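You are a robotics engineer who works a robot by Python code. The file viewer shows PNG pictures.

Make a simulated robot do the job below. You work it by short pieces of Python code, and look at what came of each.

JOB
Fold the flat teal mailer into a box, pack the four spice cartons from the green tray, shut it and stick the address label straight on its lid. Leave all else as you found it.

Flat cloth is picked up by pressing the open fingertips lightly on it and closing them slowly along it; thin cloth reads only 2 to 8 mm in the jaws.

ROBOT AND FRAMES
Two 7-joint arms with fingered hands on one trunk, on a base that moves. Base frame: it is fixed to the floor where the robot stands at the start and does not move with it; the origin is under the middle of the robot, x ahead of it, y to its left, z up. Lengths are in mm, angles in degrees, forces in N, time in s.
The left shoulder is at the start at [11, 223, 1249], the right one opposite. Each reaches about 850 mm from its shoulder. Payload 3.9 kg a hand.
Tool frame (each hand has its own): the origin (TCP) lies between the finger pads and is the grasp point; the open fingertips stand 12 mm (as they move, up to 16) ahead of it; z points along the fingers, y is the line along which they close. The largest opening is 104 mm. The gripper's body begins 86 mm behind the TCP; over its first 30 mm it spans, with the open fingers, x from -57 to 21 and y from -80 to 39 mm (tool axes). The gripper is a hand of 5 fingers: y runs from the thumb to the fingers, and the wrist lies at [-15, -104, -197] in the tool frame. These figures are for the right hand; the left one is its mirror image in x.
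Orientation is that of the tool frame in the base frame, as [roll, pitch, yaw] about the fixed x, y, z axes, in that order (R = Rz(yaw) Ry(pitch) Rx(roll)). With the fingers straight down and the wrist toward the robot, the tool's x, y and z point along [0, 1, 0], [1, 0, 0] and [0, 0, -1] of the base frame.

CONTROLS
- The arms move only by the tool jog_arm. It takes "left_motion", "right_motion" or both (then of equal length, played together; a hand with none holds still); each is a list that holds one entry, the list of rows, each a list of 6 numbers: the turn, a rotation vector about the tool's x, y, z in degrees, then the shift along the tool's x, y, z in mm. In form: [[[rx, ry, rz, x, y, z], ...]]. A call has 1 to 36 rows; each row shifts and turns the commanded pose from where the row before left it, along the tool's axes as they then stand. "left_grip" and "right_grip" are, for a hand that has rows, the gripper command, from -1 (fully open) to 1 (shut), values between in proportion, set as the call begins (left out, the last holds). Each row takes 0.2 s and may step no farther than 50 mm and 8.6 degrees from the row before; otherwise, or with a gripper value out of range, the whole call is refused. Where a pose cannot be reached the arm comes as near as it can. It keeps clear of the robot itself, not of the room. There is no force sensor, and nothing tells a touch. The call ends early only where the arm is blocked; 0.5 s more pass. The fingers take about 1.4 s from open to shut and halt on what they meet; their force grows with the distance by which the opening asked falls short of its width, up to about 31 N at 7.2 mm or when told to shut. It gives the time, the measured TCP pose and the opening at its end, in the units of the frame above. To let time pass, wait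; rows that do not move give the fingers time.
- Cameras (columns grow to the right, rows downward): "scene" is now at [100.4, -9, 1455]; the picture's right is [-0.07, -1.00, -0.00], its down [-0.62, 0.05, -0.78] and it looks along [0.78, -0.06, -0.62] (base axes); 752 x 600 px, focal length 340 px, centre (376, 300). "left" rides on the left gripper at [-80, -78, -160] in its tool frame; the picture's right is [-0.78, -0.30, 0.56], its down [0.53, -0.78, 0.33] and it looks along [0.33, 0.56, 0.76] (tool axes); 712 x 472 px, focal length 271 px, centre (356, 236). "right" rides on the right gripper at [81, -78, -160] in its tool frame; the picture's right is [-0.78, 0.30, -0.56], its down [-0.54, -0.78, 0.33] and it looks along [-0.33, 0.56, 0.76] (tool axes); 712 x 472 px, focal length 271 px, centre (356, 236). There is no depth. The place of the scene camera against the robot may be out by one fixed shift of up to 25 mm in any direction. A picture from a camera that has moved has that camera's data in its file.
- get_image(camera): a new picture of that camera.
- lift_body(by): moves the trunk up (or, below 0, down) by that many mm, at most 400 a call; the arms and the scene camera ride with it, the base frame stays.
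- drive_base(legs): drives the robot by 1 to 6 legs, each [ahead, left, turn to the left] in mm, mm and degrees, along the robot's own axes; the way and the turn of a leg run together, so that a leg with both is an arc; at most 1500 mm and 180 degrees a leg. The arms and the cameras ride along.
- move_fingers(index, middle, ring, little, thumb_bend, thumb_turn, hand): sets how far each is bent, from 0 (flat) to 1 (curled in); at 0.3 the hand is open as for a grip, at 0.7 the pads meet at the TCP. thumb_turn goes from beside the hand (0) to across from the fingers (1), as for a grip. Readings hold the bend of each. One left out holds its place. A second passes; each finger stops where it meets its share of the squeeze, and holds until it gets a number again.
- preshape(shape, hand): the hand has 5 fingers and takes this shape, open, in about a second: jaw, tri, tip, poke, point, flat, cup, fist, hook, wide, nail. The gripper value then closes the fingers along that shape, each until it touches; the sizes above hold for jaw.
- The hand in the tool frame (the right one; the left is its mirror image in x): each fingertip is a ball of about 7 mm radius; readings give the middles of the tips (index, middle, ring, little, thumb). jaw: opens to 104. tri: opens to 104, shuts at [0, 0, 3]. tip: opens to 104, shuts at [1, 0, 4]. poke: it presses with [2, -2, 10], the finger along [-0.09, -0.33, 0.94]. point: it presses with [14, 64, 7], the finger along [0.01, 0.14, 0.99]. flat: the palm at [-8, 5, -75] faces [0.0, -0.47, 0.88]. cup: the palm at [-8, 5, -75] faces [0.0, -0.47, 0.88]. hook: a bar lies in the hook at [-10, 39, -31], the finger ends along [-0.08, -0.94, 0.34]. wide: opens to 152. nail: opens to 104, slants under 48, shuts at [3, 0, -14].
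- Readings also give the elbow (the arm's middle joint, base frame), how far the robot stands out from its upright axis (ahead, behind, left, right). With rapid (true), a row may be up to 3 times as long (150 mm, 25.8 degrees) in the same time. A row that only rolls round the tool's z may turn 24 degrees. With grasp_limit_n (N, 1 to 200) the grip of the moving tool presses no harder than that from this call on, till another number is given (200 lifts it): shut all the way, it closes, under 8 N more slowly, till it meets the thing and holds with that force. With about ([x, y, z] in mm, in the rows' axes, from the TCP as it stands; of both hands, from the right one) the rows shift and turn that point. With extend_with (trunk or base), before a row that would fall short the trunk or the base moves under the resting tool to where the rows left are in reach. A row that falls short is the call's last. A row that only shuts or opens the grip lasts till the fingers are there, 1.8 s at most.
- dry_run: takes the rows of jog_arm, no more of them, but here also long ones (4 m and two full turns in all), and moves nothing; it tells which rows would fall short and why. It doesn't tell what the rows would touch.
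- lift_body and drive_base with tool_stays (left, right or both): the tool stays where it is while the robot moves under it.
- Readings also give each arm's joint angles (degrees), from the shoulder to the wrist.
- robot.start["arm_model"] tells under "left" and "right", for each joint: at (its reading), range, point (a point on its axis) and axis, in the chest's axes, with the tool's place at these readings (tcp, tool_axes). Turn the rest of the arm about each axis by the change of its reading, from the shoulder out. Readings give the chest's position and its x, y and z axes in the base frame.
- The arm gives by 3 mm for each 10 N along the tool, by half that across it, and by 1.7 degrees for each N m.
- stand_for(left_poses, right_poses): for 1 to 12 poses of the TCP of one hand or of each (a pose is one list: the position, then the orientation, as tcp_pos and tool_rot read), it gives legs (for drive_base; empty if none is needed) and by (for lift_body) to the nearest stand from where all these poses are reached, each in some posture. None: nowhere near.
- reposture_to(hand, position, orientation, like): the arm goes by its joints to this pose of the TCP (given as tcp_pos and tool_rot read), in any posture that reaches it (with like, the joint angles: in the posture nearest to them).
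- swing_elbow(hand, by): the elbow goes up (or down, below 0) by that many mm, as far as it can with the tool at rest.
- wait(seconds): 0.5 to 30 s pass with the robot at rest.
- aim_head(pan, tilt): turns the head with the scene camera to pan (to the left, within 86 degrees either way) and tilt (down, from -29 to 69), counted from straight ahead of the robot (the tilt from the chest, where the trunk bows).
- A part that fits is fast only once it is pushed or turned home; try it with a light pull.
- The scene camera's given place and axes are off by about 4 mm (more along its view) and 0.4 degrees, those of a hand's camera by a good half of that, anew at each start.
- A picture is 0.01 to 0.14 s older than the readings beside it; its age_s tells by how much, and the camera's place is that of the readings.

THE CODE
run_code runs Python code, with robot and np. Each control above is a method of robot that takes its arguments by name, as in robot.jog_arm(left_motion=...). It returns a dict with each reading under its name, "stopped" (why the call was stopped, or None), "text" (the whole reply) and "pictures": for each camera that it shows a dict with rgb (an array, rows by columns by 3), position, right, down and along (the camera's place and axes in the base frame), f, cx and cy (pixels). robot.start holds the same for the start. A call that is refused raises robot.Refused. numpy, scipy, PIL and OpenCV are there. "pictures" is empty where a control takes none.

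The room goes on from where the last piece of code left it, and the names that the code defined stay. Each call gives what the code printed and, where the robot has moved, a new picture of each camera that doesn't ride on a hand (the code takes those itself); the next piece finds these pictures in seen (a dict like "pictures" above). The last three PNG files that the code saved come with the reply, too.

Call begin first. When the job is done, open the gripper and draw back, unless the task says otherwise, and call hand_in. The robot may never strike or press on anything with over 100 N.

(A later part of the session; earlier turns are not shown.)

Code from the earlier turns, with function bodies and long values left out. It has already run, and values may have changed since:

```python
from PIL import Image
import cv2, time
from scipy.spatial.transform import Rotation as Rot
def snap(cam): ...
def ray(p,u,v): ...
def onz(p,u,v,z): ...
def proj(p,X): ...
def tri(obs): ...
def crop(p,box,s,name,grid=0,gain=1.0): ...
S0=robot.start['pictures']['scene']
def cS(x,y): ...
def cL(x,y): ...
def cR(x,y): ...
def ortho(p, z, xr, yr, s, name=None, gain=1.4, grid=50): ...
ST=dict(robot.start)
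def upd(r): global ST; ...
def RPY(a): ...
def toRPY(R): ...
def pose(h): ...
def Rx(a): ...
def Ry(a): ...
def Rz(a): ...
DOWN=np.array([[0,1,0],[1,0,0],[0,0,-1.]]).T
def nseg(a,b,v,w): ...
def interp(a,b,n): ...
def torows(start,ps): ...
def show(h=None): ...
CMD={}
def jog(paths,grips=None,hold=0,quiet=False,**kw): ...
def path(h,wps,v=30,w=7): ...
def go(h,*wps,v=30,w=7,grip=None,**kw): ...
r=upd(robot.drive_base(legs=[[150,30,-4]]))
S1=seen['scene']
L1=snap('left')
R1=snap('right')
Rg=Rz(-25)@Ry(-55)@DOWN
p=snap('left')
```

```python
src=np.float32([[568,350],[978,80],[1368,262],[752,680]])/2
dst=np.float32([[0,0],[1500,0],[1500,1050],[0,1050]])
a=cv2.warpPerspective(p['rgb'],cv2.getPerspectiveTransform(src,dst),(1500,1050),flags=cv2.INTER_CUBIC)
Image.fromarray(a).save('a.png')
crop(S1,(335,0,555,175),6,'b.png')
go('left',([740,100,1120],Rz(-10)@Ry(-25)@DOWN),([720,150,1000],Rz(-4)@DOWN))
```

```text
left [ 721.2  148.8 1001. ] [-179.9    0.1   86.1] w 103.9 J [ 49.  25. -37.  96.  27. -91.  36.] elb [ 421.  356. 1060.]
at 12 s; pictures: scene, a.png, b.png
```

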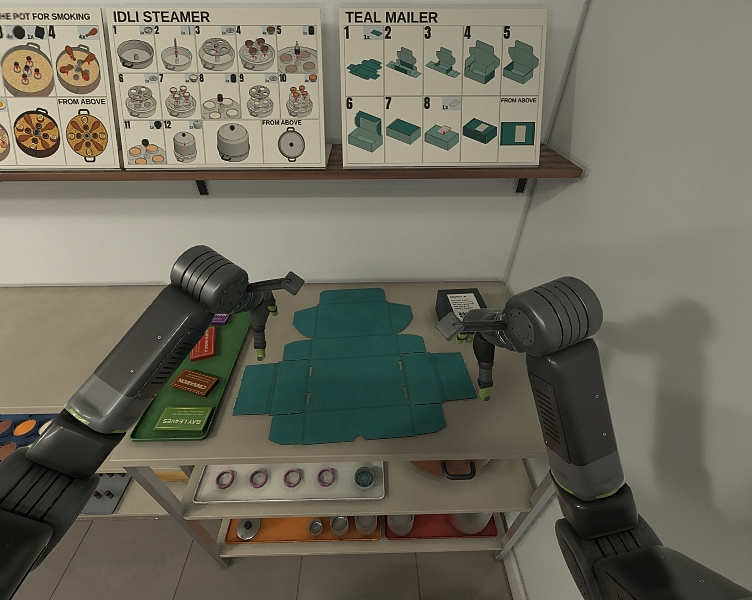

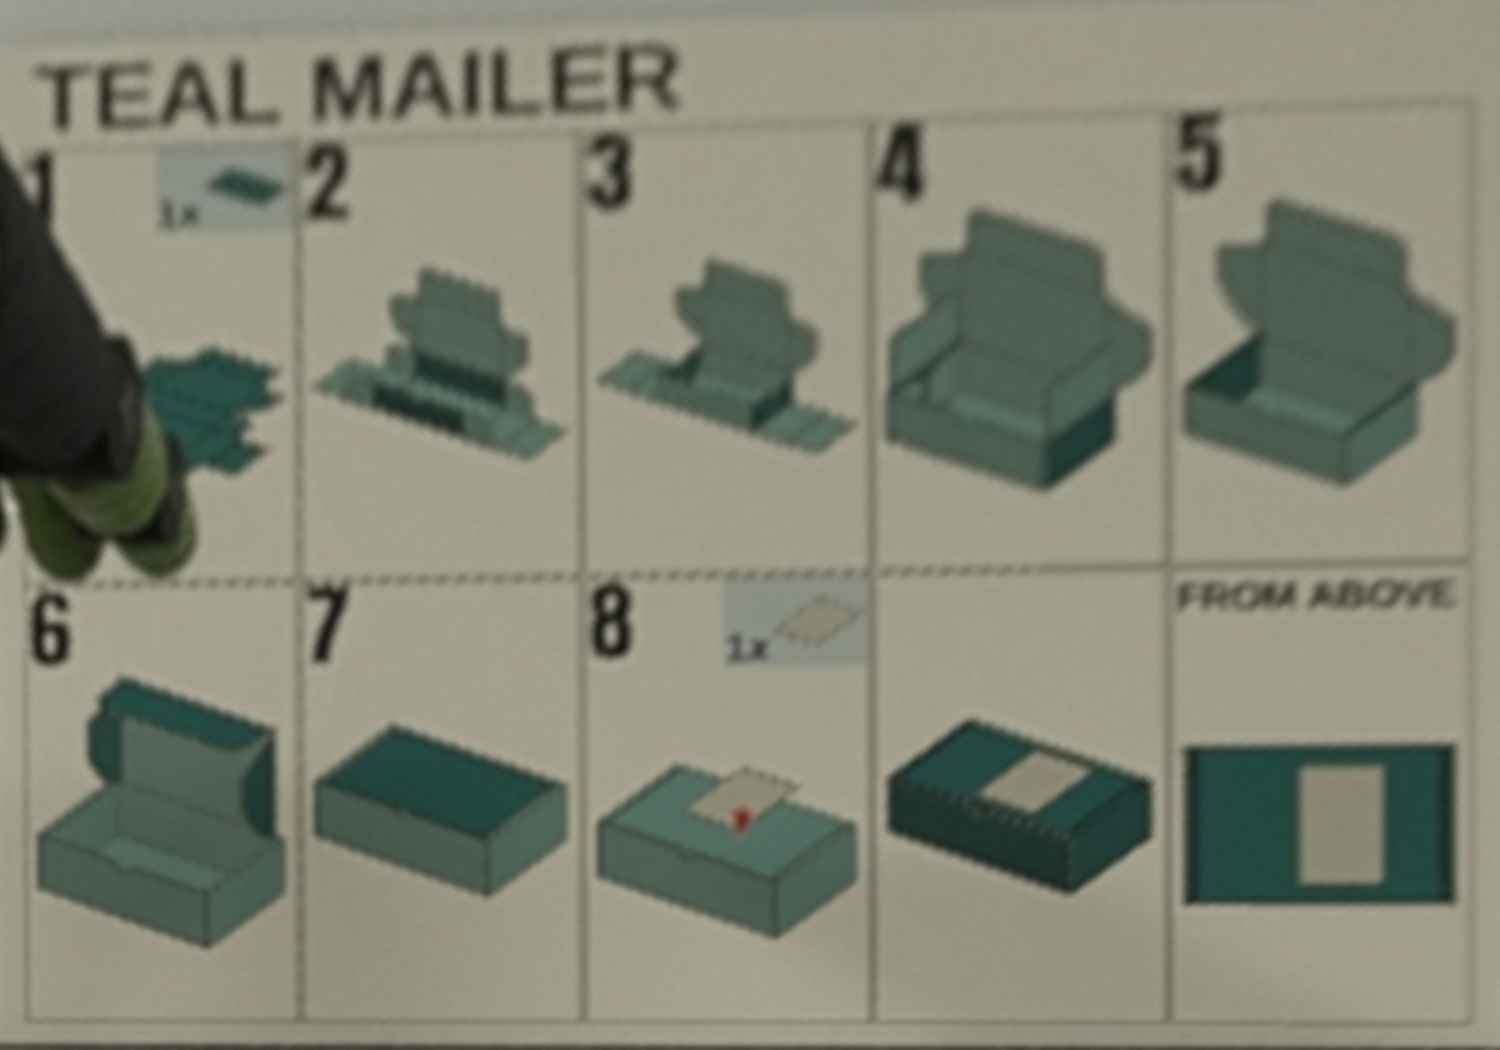

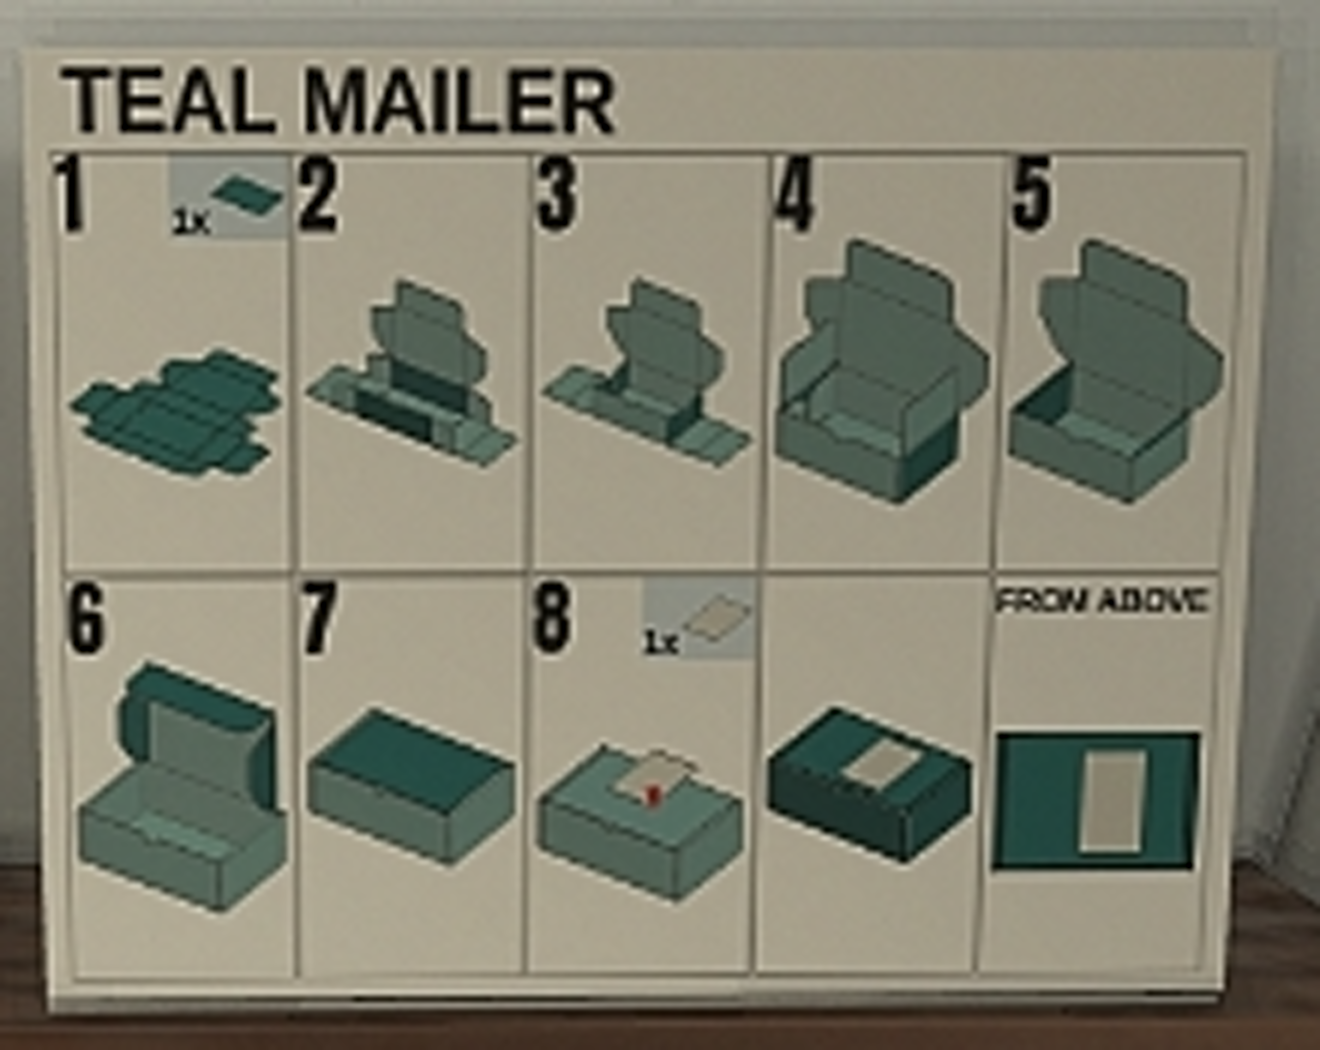

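```python
upd(robot.aim_head(pan=0,tilt=50))
go('right',([640,-60,960],Rz(-4)@DOWN))
r=upd(robot.preshape(shape='nail',hand='right'))
print(r['right_fingertips'],r['right_bend'],r['right_grip_width'])
ims=[]
for g in [-0.5,0,0.2,0.4,0.6,0.8,1]:
    r=jog({'right':[pose('right')]},{'right':g},quiet=True)
    print(g,r['right_grip_width'],r['right_fingertips'],r['right_bend'])
    if g in(0,0.4,0.8):
        a=snap('right');b=snap('left');ims.append((a,b))
Image.fromarray(np.vstack([np.hstack([a['rgb'],b['rgb']]) for a,b in ims])).save('a.png')
```

```text
right [637.8 -60.9 959.8] [-180.     0.    86.1] w 103.8 J [ 40.  12. -43. 105.  10. -98.  45.] elb [ 358. -267. 1008.]
[[1.4, 57.7, 4.3], [-9.4, -3.6, -45.8], [-25.7, -7.6, -52.7], [-37.6, -9.2, -56.2], [-0.3, -59.7, 1.8]] [0.31, 0.92, 0.93, 0.92, 0.3, 0.97] 103.4
-0.5 77.4 [[0.0, 45.4, 3.9], [-9.3, -3.3, -46.8], [-25.1, -6.4, -54.9], [-37.1, -8.2, -61.6], [0.0, -46.0, 3.0]] [0.4, 0.93, 0.95, 0.96, 0.4, 0.99]
0 53.8 [[0.9, 29.6, -9.6], [-9.7, -3.7, -48.5], [-25.0, -6.8, -56.6], [-37.3, -8.0, -62.6], [0.0, -30.5, -10.1]] [0.6, 0.94, 0.96, 0.97, 0.38, 1.0]
0.2 42.9 [[0.4, 28.0, -14.0], [-8.5, -4.3, -46.7], [-24.5, -6.8, -56.7], [-35.9, -7.3, -62.5], [0.9, -29.2, -15.1]] [0.63, 0.93, 0.95, 0.96, 0.41, 1.0]
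0.4 31.6 [[2.0, 23.1, -14.5], [-8.5, -4.3, -46.7], [-24.3, -6.8, -55.0], [-35.9, -7.3, -62.5], [2.0, -23.5, -15.5]] [0.7, 0.93, 0.95, 0.96, 0.5, 1.0]
0.6 20.4 [[3.4, 17.0, -14.4], [-9.7, -4.2, -47.8], [-24.3, -6.8, -55.0], [-35.9, -7.3, -62.5], [1.7, -18.0, -15.9]] [0.72, 0.93, 0.95, 0.96, 0.5, 1.0]
0.8 9.7 [[2.0, 10.9, -13.8], [-8.7, -4.1, -46.7], [-25.8, -6.8, -55.8], [-36.7, -8.1, -62.9], [2.1, -12.9, -15.7]] [0.74, 0.93, 0.95, 0.96, 0.5, 1.0]
1 0.0 [[3.8, 4.0, -13.5], [-8.5, -4.1, -47.5], [-25.8, -6.8, -55.8], [-36.2, -7.7, -62.5], [2.1, -6.5, -14.5]] [0.76, 0.94, 0.95, 0.97, 0.51, 1.0]
at 24 s; pictures: scene, a.png
```

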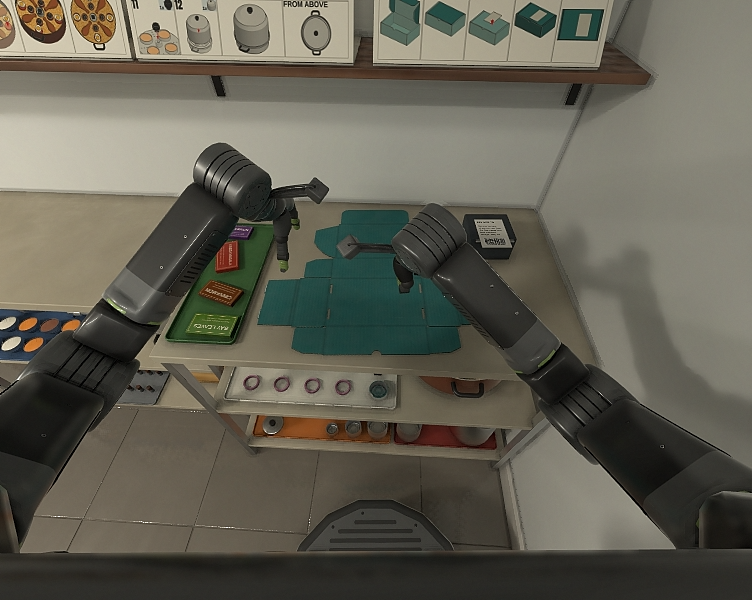

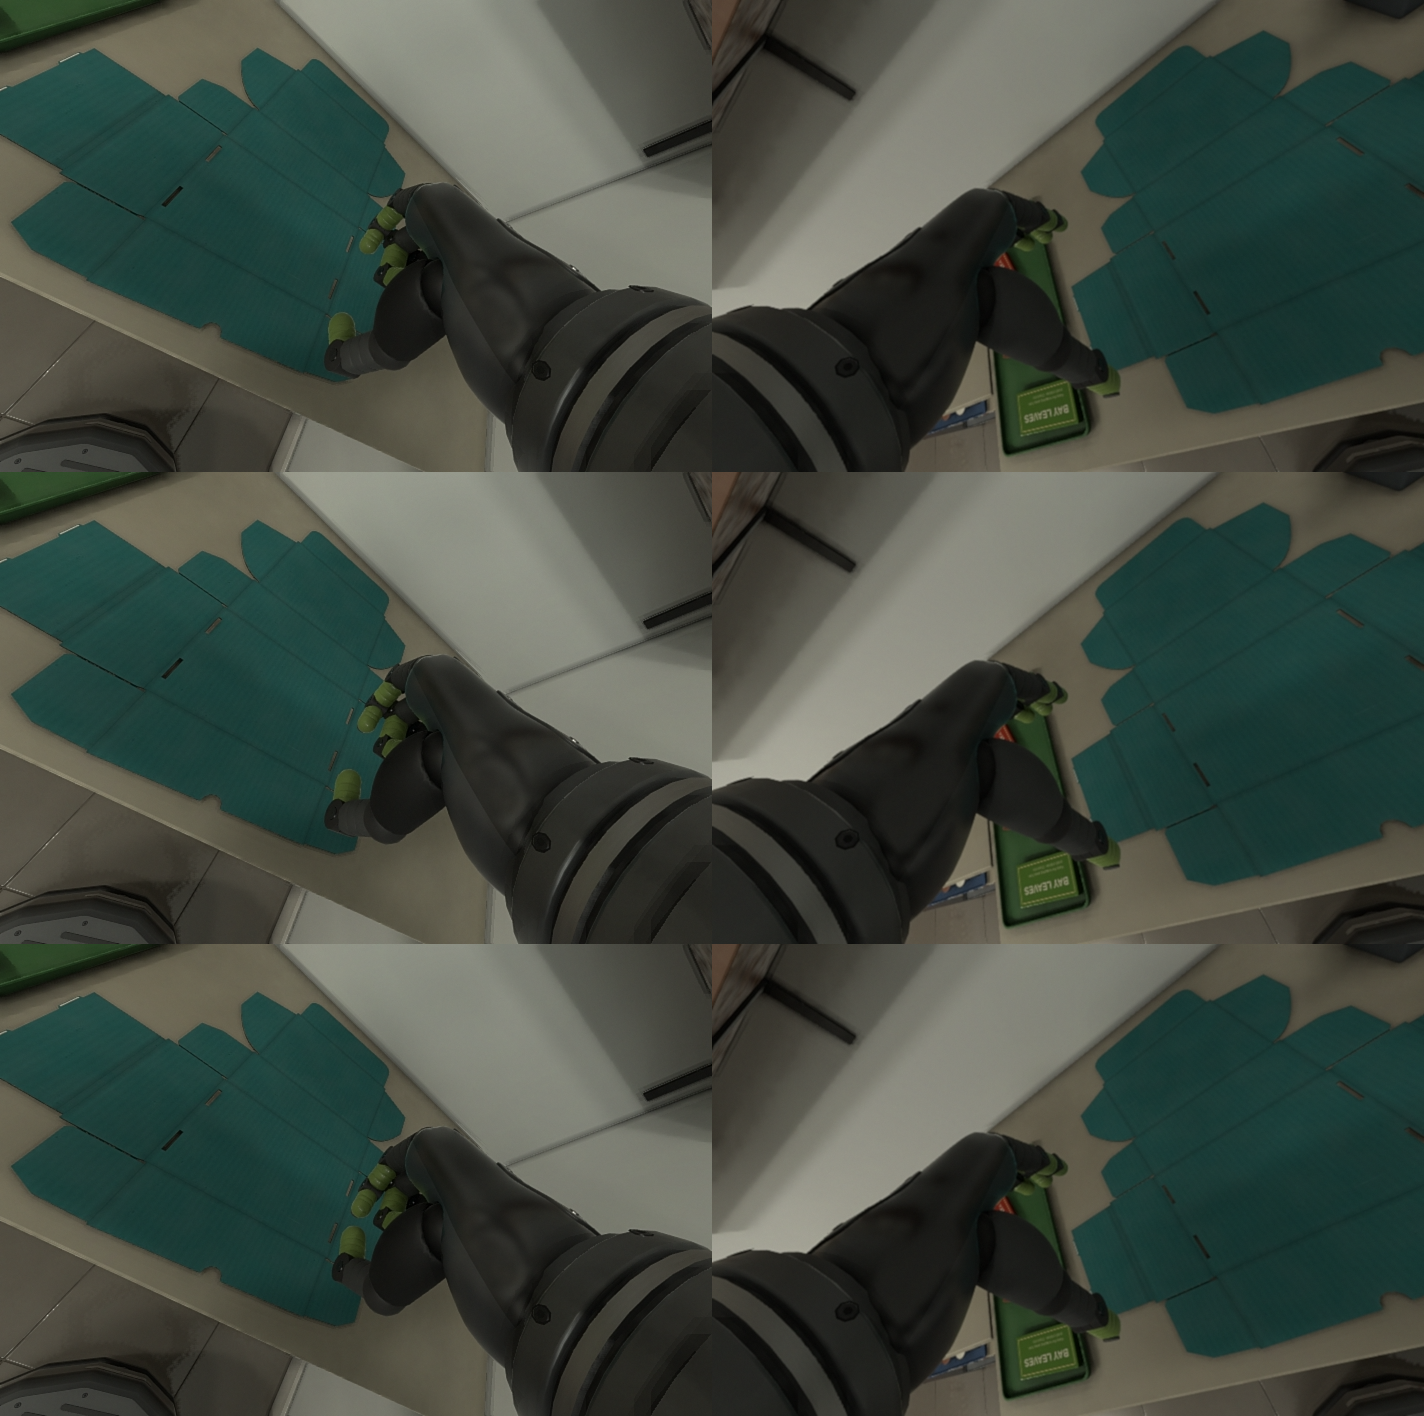

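```python
go('right',([720,-100,1000],Rz(45)@DOWN),grip=0.3)
go('left',([780,130,1000],Rg))
go('right',([720,-20,1010],Rz(45)@DOWN))
pn=snap('left');crop(pn,(0,0,712,472),2,'a.png',gain=1.5)
def tipsW(h):
    p,R=pose(h);return np.array(ST[h+'_fingertips'])@R.T+p
print(proj(pn,tipsW('right')),ST['right_fingertips'])
```

```text
right [ 721.5 -102.2 1001. ] [179.6   0.3 135. ] w 36.3 J [ 55.  18. -36.  79.  54. -80. -15.] elb [ 406. -308. 1078.]
left [779.5 127.9 997.7] [125.1   0.3  64.8] w 103.9 J [ 24.  28. -29.  92.   0. -10.  34.] elb [324. 382. 985.]
right [ 720.8  -15.4 1009.3] [-179.6   -0.1  135.4] w 36.3 J [ 58.   9. -40.  76.  48. -80.  -8.] elb [ 425. -255. 1086.]
[[515.1 140.9]
 [537.3  54.4]
 [534.3  43.4]
 [529.6  37.1]
 [625.8  64.2]] [[1.8, 26.4, -13.8], [-9.0, -4.1, -47.0], [-24.7, -6.9, -55.5], [-36.2, -7.7, -62.5], [1.9, -26.4, -15.0]]
at 29 s; pictures: scene, a.png
```

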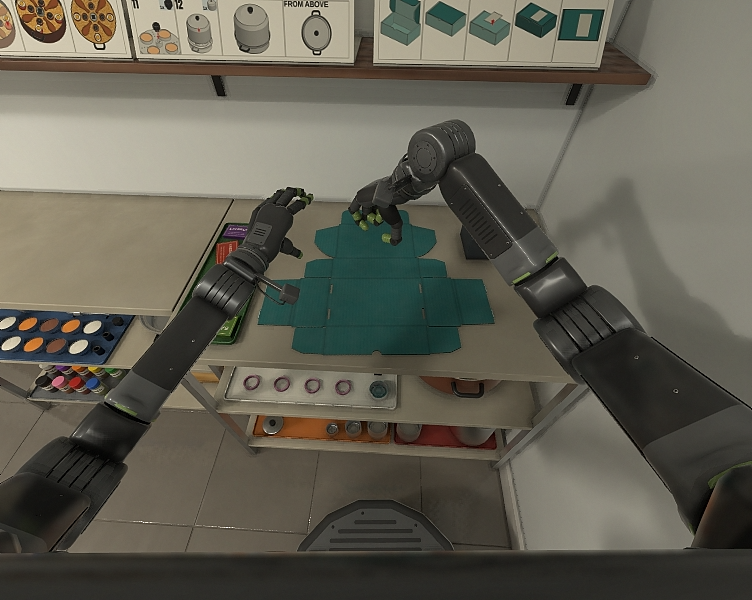

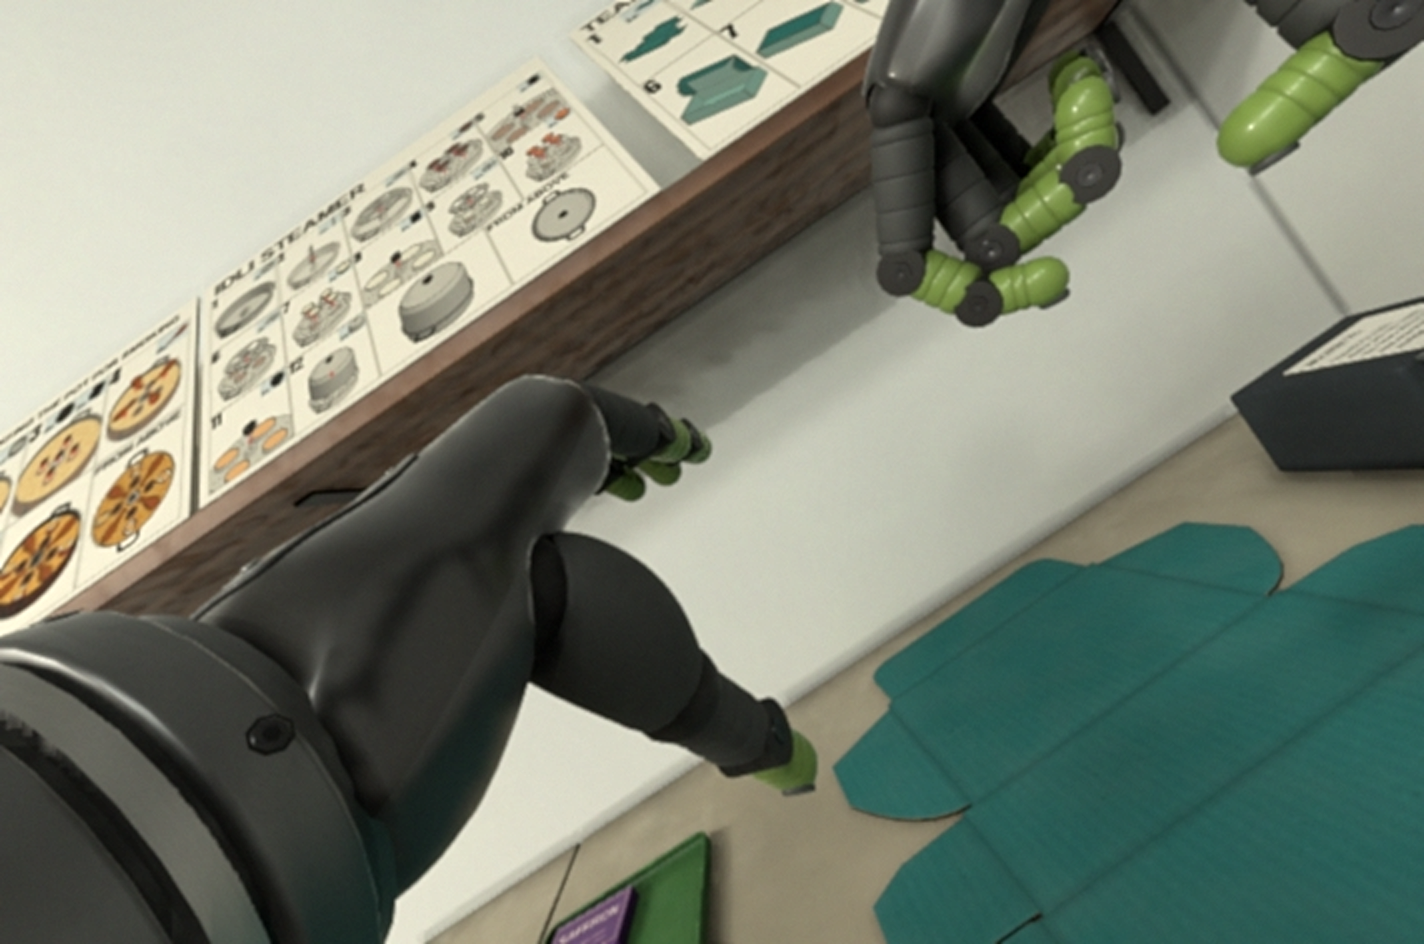

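```python
def plane(p,O,ex,ey,ur,vr,s,gain=1.4,grid=10,lab=20):
    # picture right = +ex (u), picture down = +ey (v)
    W=int((ur[1]-ur[0])*s);H=int((vr[1]-vr[0])*s)
    us=ur[0]+(np.arange(W)+.5)/s; vs=vr[0]+(np.arange(H)+.5)/s
    X=np.array(O)+us[None,:,None]*np.array(ex)+vs[:,None,None]*np.array(ey)
    uv=proj(p,X).astype(np.float32)-0.5
    a=cv2.remap(p['rgb'],uv[...,0],uv[...,1],cv2.INTER_CUBIC)
    a[((X-p['position'])@p['along'])<=0]=0
    a=np.clip(a.astype(float)*gain,0,255).astype(np.uint8).copy()
    if grid:
        for u in range(int(np.ceil(ur[0]/grid))*grid,int(ur[1]),grid):
            for v in range(int(np.ceil(vr[0]/grid))*grid,int(vr[1]),grid):
                cv2.circle(a,(int((u-ur[0])*s),int((v-vr[0])*s)),1,(255,0,0) if (u==0 or v==0) else (255,255,0),-1)
            if u%lab==0: cv2.putText(a,str(u),(int((u-ur[0])*s)-10,12),0,.4,(255,255,0),1)
        for v in range(int(np.ceil(vr[0]/grid))*grid,int(vr[1]),grid):
            if v%lab==0: cv2.putText(a,str(v),(2,int((v-vr[0])*s)+4),0,.4,(255,255,0),1)
    return a
def handview(s=3.2):
    pn=snap('left');P,R=pose('right')
    a=plane(pn,P+R[:,0]*1,R[:,1],R[:,2],(-85,115),(-120,30),s)
    for t in ST['right_fingertips']:
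        cv2.circle(a,(int((t[1]+85)*s),int((t[2]+120)*s)),2,(255,0,255),-1)
    return a
go('right',([760,-35,945],Rz(45)@DOWN))
ims=[handview()]
for sh,g in [('nail',-0.1),('tip',0.8),('jaw',0.8),('poke',None),('point',None)]:
    upd(robot.preshape(shape=sh,hand='right'))
    if g is not None: jog({'right':[pose('right')]},{'right':g},quiet=True)
    print(sh,ST['right_fingertips'],ST['right_bend']);ims.append(handview())
Image.fromarray(np.vstack([np.hstack(ims[i:i+2]) for i in (0,2,4)])).save('a.png')
```

```text
right [760.5 -36.4 943.5] [179.8  -0.5 134.9] w 36.3 J [ 57.   7. -40.  60.  49. -69. -19.] elb [ 423. -244. 1083.]
nail [[-0.1, 35.5, -7.4], [-9.0, -2.3, -47.1], [-24.7, -6.9, -55.5], [-36.2, -7.7, -62.5], [0.3, -36.4, -8.7]] [0.53, 0.93, 0.95, 0.96, 0.38, 1.0]
tip [[1.8, 11.0, 3.7], [-9.1, -3.6, -46.9], [-24.5, -6.6, -55.1], [-35.7, -7.6, -61.9], [0.6, -12.9, 3.0]] [0.66, 0.93, 0.95, 0.96, 0.66, 1.0]
jaw [[6.2, 11.5, 3.7], [-11.0, 11.0, 3.4], [-27.0, 13.3, 0.2], [-42.8, 15.1, -12.0], [0.2, -12.0, 2.3]] [0.67, 0.67, 0.66, 0.66, 0.66, 1.0]
poke [[2.2, 4.3, 3.9], [-9.3, -3.6, -43.1], [-24.9, -6.7, -52.1], [-38.1, -8.8, -56.9], [11.3, 1.4, -39.4]] [0.69, 0.9, 0.93, 0.93, 1.0, 0.94]
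point [[14.4, 64.7, -0.5], [-10.1, -8.1, -52.2], [-24.8, -11.1, -57.3], [-37.8, -11.0, -60.1], [19.9, 33.9, -26.9]] [0.27, 0.96, 0.96, 0.95, 1.0, 0.58]
at 42 s; pictures: scene, a.png
```

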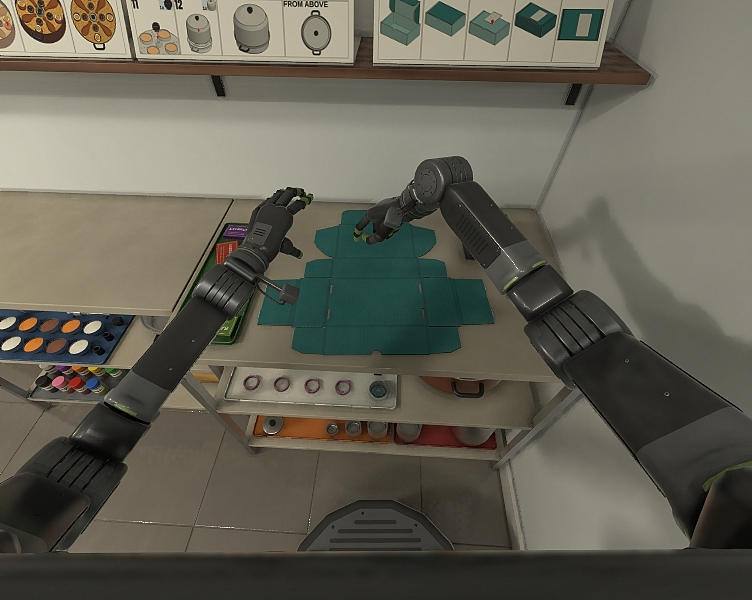

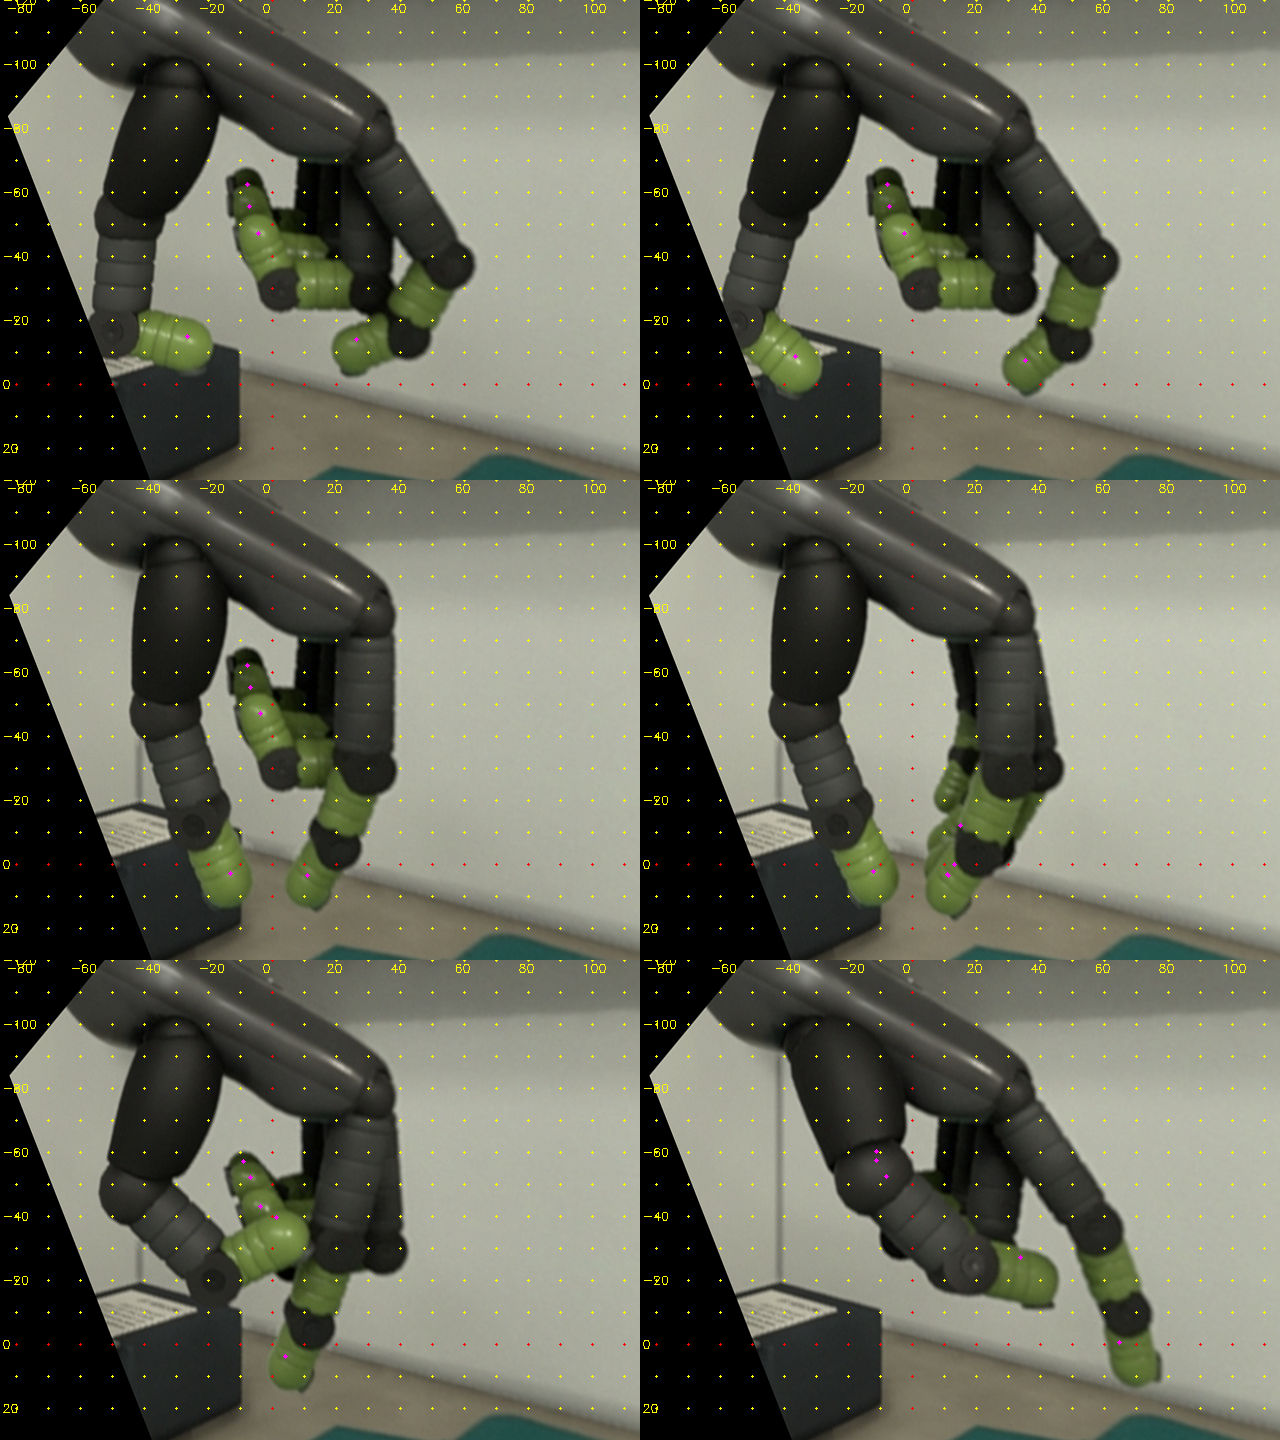

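```python
upd(robot.preshape(shape='jaw',hand='right'))
D0=Rz(-3.5)@DOWN
go('right',([620,-200,960],D0))
go('left',([640,180,960],D0))
r=upd(robot.drive_base(legs=[[60,0,0]]))
print(ST['robot x, y, heading'],ST['chest position'],ST['chest axes'])
AM=robot.start['arm_model']
def fk(h,q,full=False):
    m=AM[h];R=np.eye(3);t=np.zeros(3);pts=[]
    for i in range(7):
        pt=np.array(m['point'][i]);ax=np.array(m['axis'][i]);ax=ax/np.linalg.norm(ax)
        pts.append(R@pt+t)
        Ri=Rot.from_rotvec(ax*np.radians(q[i]-m['at'][i])).as_matrix()
        t=R@(pt-Ri@pt)+t;R=R@Ri
    C=np.array(ST['chest axes']).T;c=np.array(ST['chest position'])
    P=C@(R@np.array(m['tcp'])+t)+c;RR=C@R@np.array(m['tool_axes']).T
    if full: return P,RR,np.array(pts)@C.T+c
    return P,RR
for h in('left','right'):
    P,R,pts=fk(h,ST[h+'_joint angles'],True);print(P,pose(h)[0],toRPY(R),pts[3],ST[h+'_elbow'],(pts[5]-P)@R)
L2=snap('left');R2=snap('right')
Image.fromarray(np.vstack([L2['rgb'],R2['rgb']])).save('a.png')
```

```text
right [ 619.4 -199.   961.4] [179.8   0.1  86.4] w 97.3 J [ 33.  31. -31. 114.  24. -92.  37.] elb [ 301. -372. 1020.]
left [642.1 179.5 957.8] [-180.     0.    86.5] w 103.9 J [ 34.  34. -34. 114.  25. -91.  41.] elb [ 357.  404. 1028.]
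[205.9, 20.6, -3.8] [180.9, 23.2, 1248.7] [[0.9975, -0.0699, -0.0047], [0.0699, 0.9976, -0.0001], [0.0047, -0.0003, 1.0]]
[699.9 176.6 961.8] [700.9 175.2 959.2] [179.7   0.   86.5] [ 415.5  403.  1025.9] [414.5, 404.8, 1026.4] [  15.1 -104.5 -197.2]
[ 677.1 -201.9  963.8] [ 678.  -203.7  962. ] [179.7   0.2  86.4] [ 360.  -375.  1019.1] [361.2, -375.8, 1019.4] [ -14.9 -104.5 -197.1]
at 50 s; pictures: scene, a.png
```

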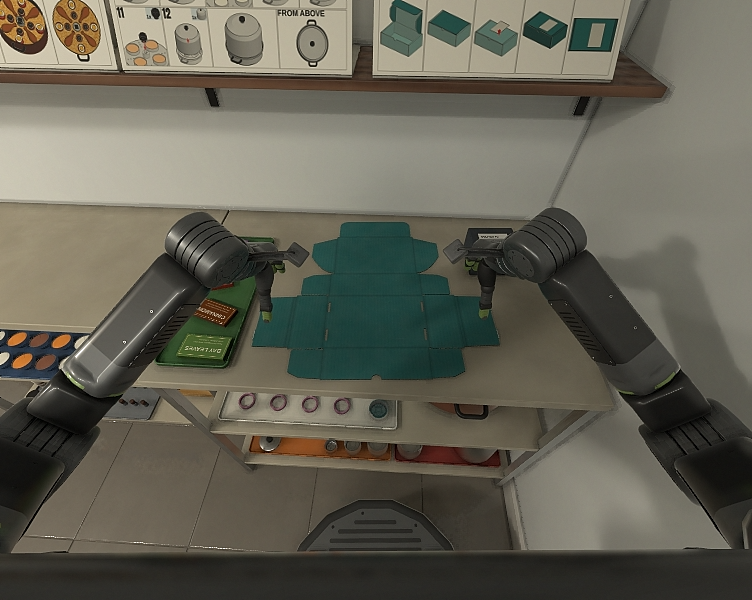

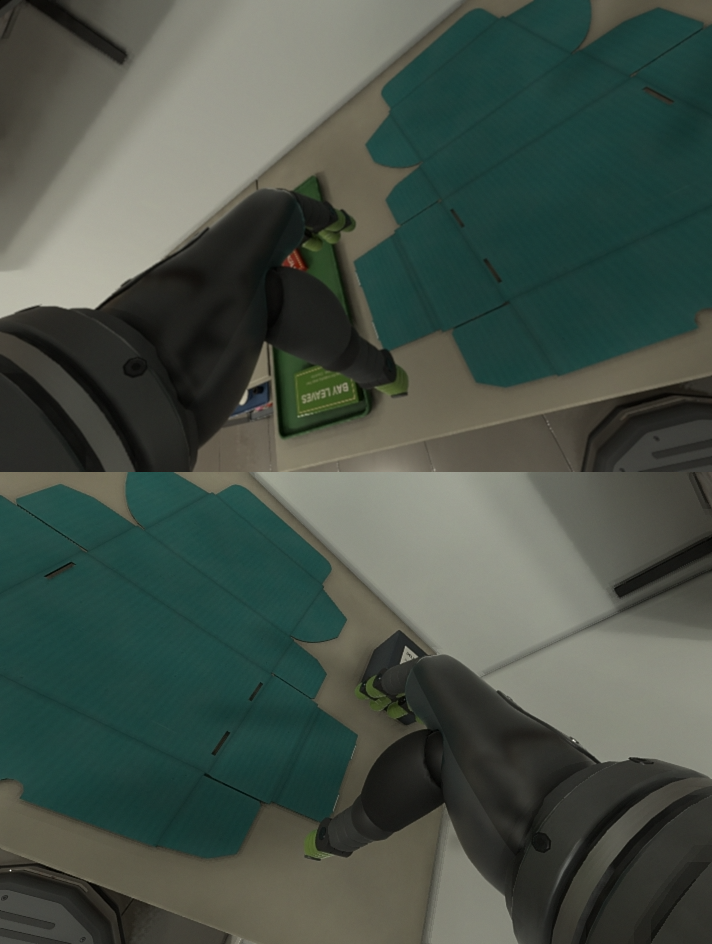

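```python
BO=np.array([745.5,-18.5,785.]);BY=-3.5
def BR(): return Rz(BY)
def W(x,y=None,z=None):
    if y is not None: x=[x,y,z]
    return np.array(x,float)@BR().T+BO
def Bc(P): return (np.array(P,float)-BO)@BR()
def top(p,z=0,xr=(-180,400),yr=(-310,310),s=2,gain=1.6,grid=20,lab=40):
    # picture right = -y, picture down = -x ; labels are of -y and -x
    return plane(p,W(0,0,z),-BR()[:,1],-BR()[:,0],(-yr[1],-yr[0]),(-xr[1],-xr[0]),s,gain,grid,lab)
def save(a,n='a.png'): Image.fromarray(a).save(n)
save(top(L2,yr=(-140,310),s=2.6),'a.png');save(top(R2,yr=(-310,140),s=2.6),'b.png')
```

```text
at 50 s; pictures: a.png, b.png
```

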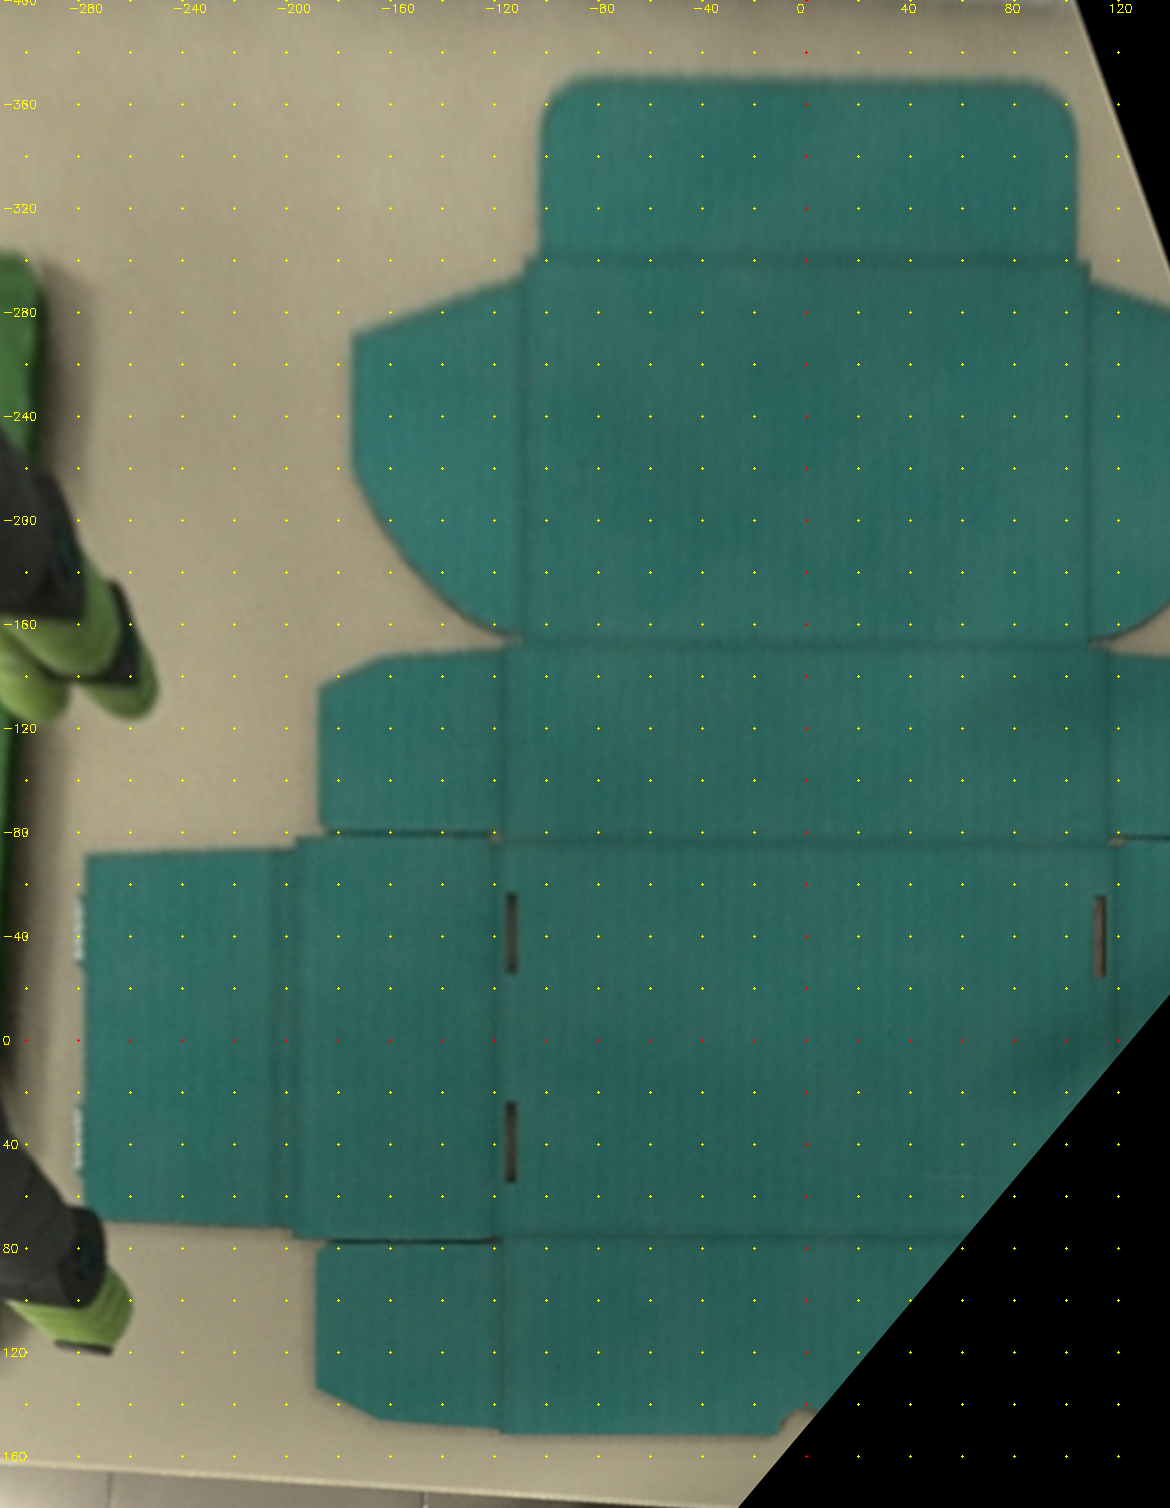

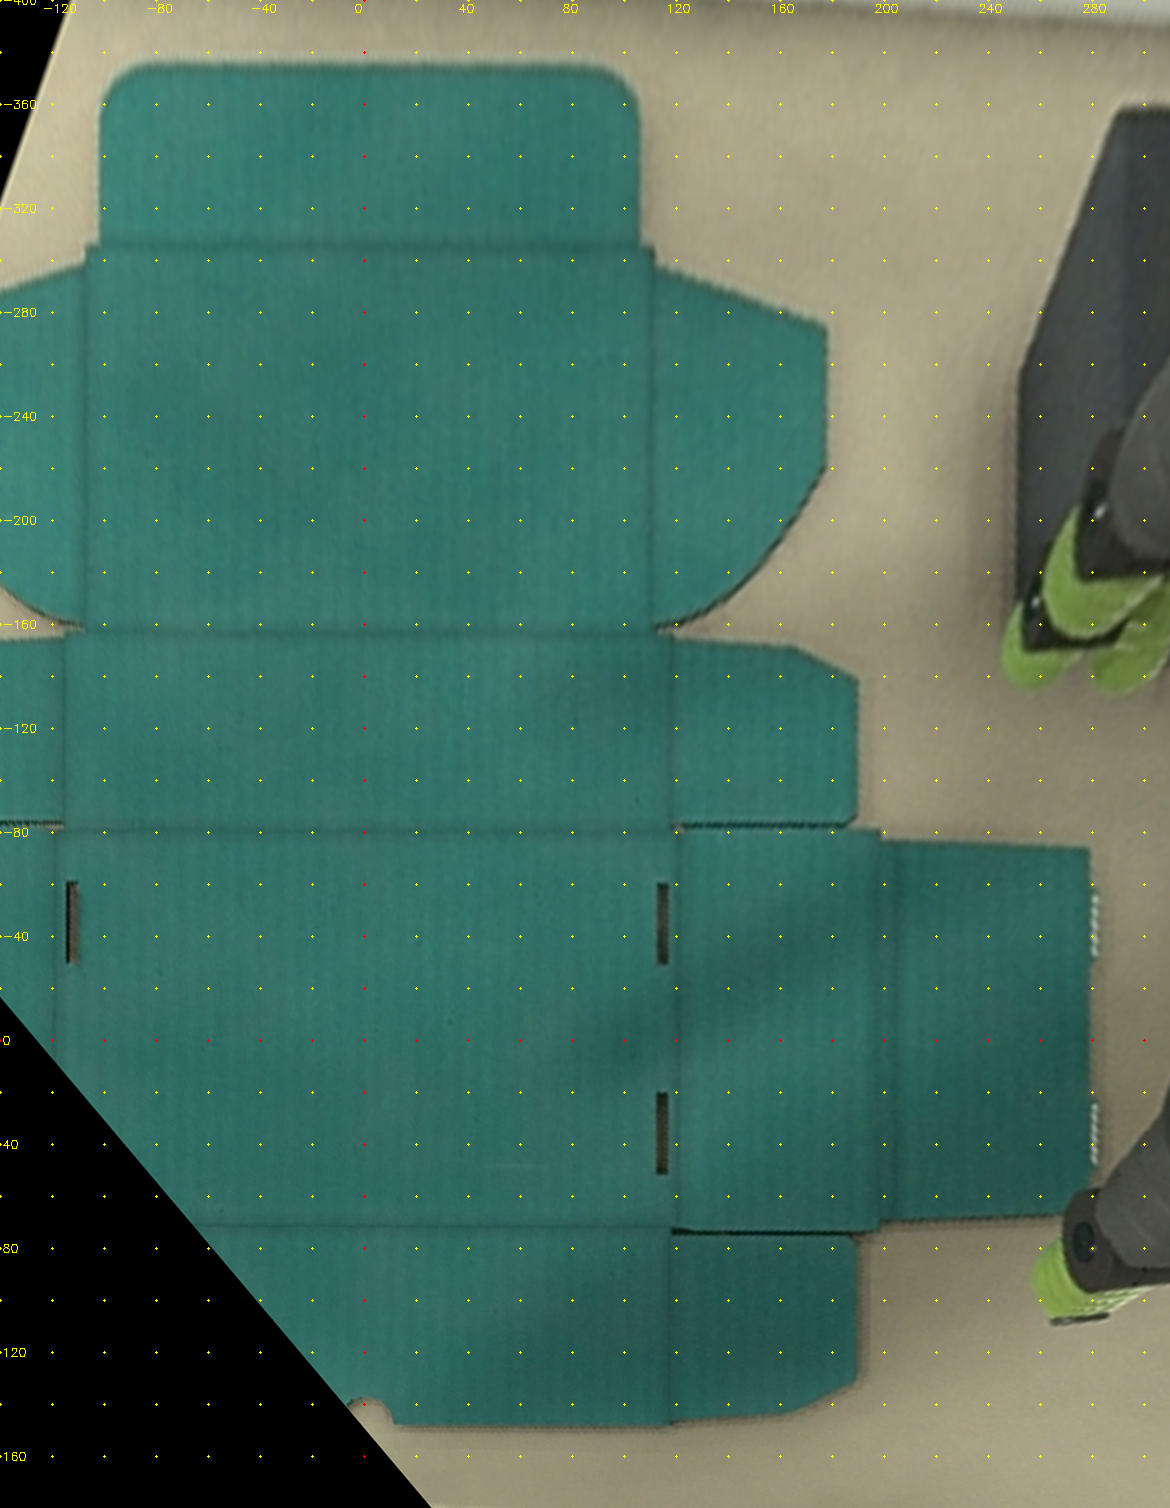

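```python
PAN={}
def addp(n,par,pt,d,poly): PAN[n]=(par,np.array(list(pt)+[0.]),np.array(list(d)+[0.]),np.array([list(q)+[0.] for q in poly]))
addp('floor',None,(0,0),(1,0),[(-76,-119.5),(76,-119.5),(76,119.5),(-76,119.5)])
addp('F','floor',(-76,0),(-1,0),[(-76,-117),(-151.5,-117),(-151.5,-11),(-142,0),(-151.5,11),(-151.5,117),(-76,117)])
addp('B','floor',(76,0),(1,0),[(76,-117),(152,-117),(152,117),(76,117)])
addp('lid','B',(152,0),(1,0),[(152,-108.5),(300,-108.5),(300,108.5),(152,108.5)])
addp('T','lid',(300,0),(1,0),[(300,-103),(355,-103),(366,-98),(370.5,-87),(370.5,87),(366,98),(355,103),(300,103)])
for s,c in((1,'l'),(-1,'r')):
    addp('Fe'+c,'F',(0,117*s),(0,s),[(-78.5,117*s),(-78.5,184*s),(-82,188*s),(-134,188*s),(-146,164*s),(-149,117*s)])
    addp('Be'+c,'B',(0,117*s),(0,s),[(78.5,117*s),(78.5,184*s),(82,188*s),(134,188*s),(146,164*s),(149,117*s)])
    addp('S'+c,'floor',(0,119.5*s),(0,s),[(-77,119.5*s),(-77,196.5*s),(77,196.5*s),(77,119.5*s)])
    addp('P'+c,'S'+c,(0,196.5*s),(0,s),[(-73,196.5*s),(-73,203.5*s),(73,203.5*s),(73,196.5*s)])
    addp('I'+c,'P'+c,(0,203.5*s),(0,s),[(-73,203.5*s),(-70.5,278*s),(70.5,278*s),(73,203.5*s)])
    addp('W'+c,'lid',(0,108.5*s),(0,s),[(155,108.5*s),(160,125*s),(171,141*s),(192,160*s),(221,175.5*s),(271,175.5*s),(292,108.5*s)])
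ANG={k:0. for k in PAN}
def ptf(n,ang=None):
    ang=ANG if ang is None else ang
    par,pt,d,_=PAN[n]
    if par is None: return np.eye(3),np.zeros(3)
    R,t=ptf(par,ang);Ri=Rot.from_rotvec(np.cross(d,[0,0,1.])*np.radians(ang[n])).as_matrix()
    return R@Ri,R@(pt-Ri@pt)+t
def pp(n,X,**kw):
    ang=dict(ANG);ang.update(kw);R,t=ptf(n,ang);return np.array(X,float)@R.T+t
def overlay(p,box=None,s=2,gain=1.4,names=None,pts=None,**kw):
    H_,W_=p['rgb'].shape[:2];x0,y0,x1,y1=box or (0,0,W_,H_)
    a=cv2.resize(p['rgb'][y0:y1,x0:x1],None,fx=s,fy=s,interpolation=cv2.INTER_CUBIC)
    a=np.clip(a.astype(float)*gain,0,255).astype(np.uint8).copy()
    for n in (PAN if names is None else names):
        X=W(pp(n,PAN[n][3],**kw))
        if ((X-p['position'])@p['along']).min()<10: continue
        uv=(proj(p,X)-[x0,y0])*s-.5
        cv2.polylines(a,[np.round(uv*16).astype(np.int32)],True,(255,120,0),1,cv2.LINE_AA,4)
    if pts is not None:
        for uv in (proj(p,np.array(pts))-[x0,y0])*s: cv2.circle(a,(int(uv[0]),int(uv[1])),3,(255,0,255),-1)
    return a
from scipy.optimize import least_squares
def tealmask(rgb):
    a=rgb.astype(float)+1
    return np.clip(((a[...,1]/a[...,0])-1.0)/0.9,0,1)*((a[...,2]/a[...,1])>0.75)
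S2=seen['scene']
def shifted(p,d):
    q=dict(p);q['position']=np.array(p['position'])+d;return q
def rend(p,ss=4,**kw):
    H_,W_=p['rgb'].shape[:2];m=np.zeros((H_*ss,W_*ss),np.uint8)
    for n in PAN:
        uv=proj(p,W(pp(n,PAN[n][3],**kw)))*ss-.5
        cv2.fillPoly(m,[np.round(uv*16).astype(np.int32)],255,cv2.LINE_8,4)
    return cv2.resize(m,(W_,H_),interpolation=cv2.INTER_AREA)/255.
from scipy.optimize import minimize
for nm,p in(('S0',S0),('S1',S1),('S2',S2)):
    M=cv2.GaussianBlur(tealmask(p['rgb']),(0,0),1.5)
    f=lambda d:((cv2.GaussianBlur(rend(shifted(p,d)),(0,0),1.5)-M)**2).sum()
    x0=np.array([-15,0,-10.]);r=minimize(f,x0,method='Nelder-Mead',options=dict(initial_simplex=np.vstack([x0,x0+np.eye(3)*6]),xatol=.2,fatol=.5));print(nm,r.x,r.fun)
SD=r.x
save(overlay(shifted(S2,SD),(230,200,530,400),4))
```

```text
S0 [-28.2  -0.3   1.5] 1562.7711758695073
S1 [-26.    0.5  -0.1] 1851.5914501061543
S2 [-27.5  -0.1   2.5] 2562.7568246259916
at 50 s; pictures: a.png
```

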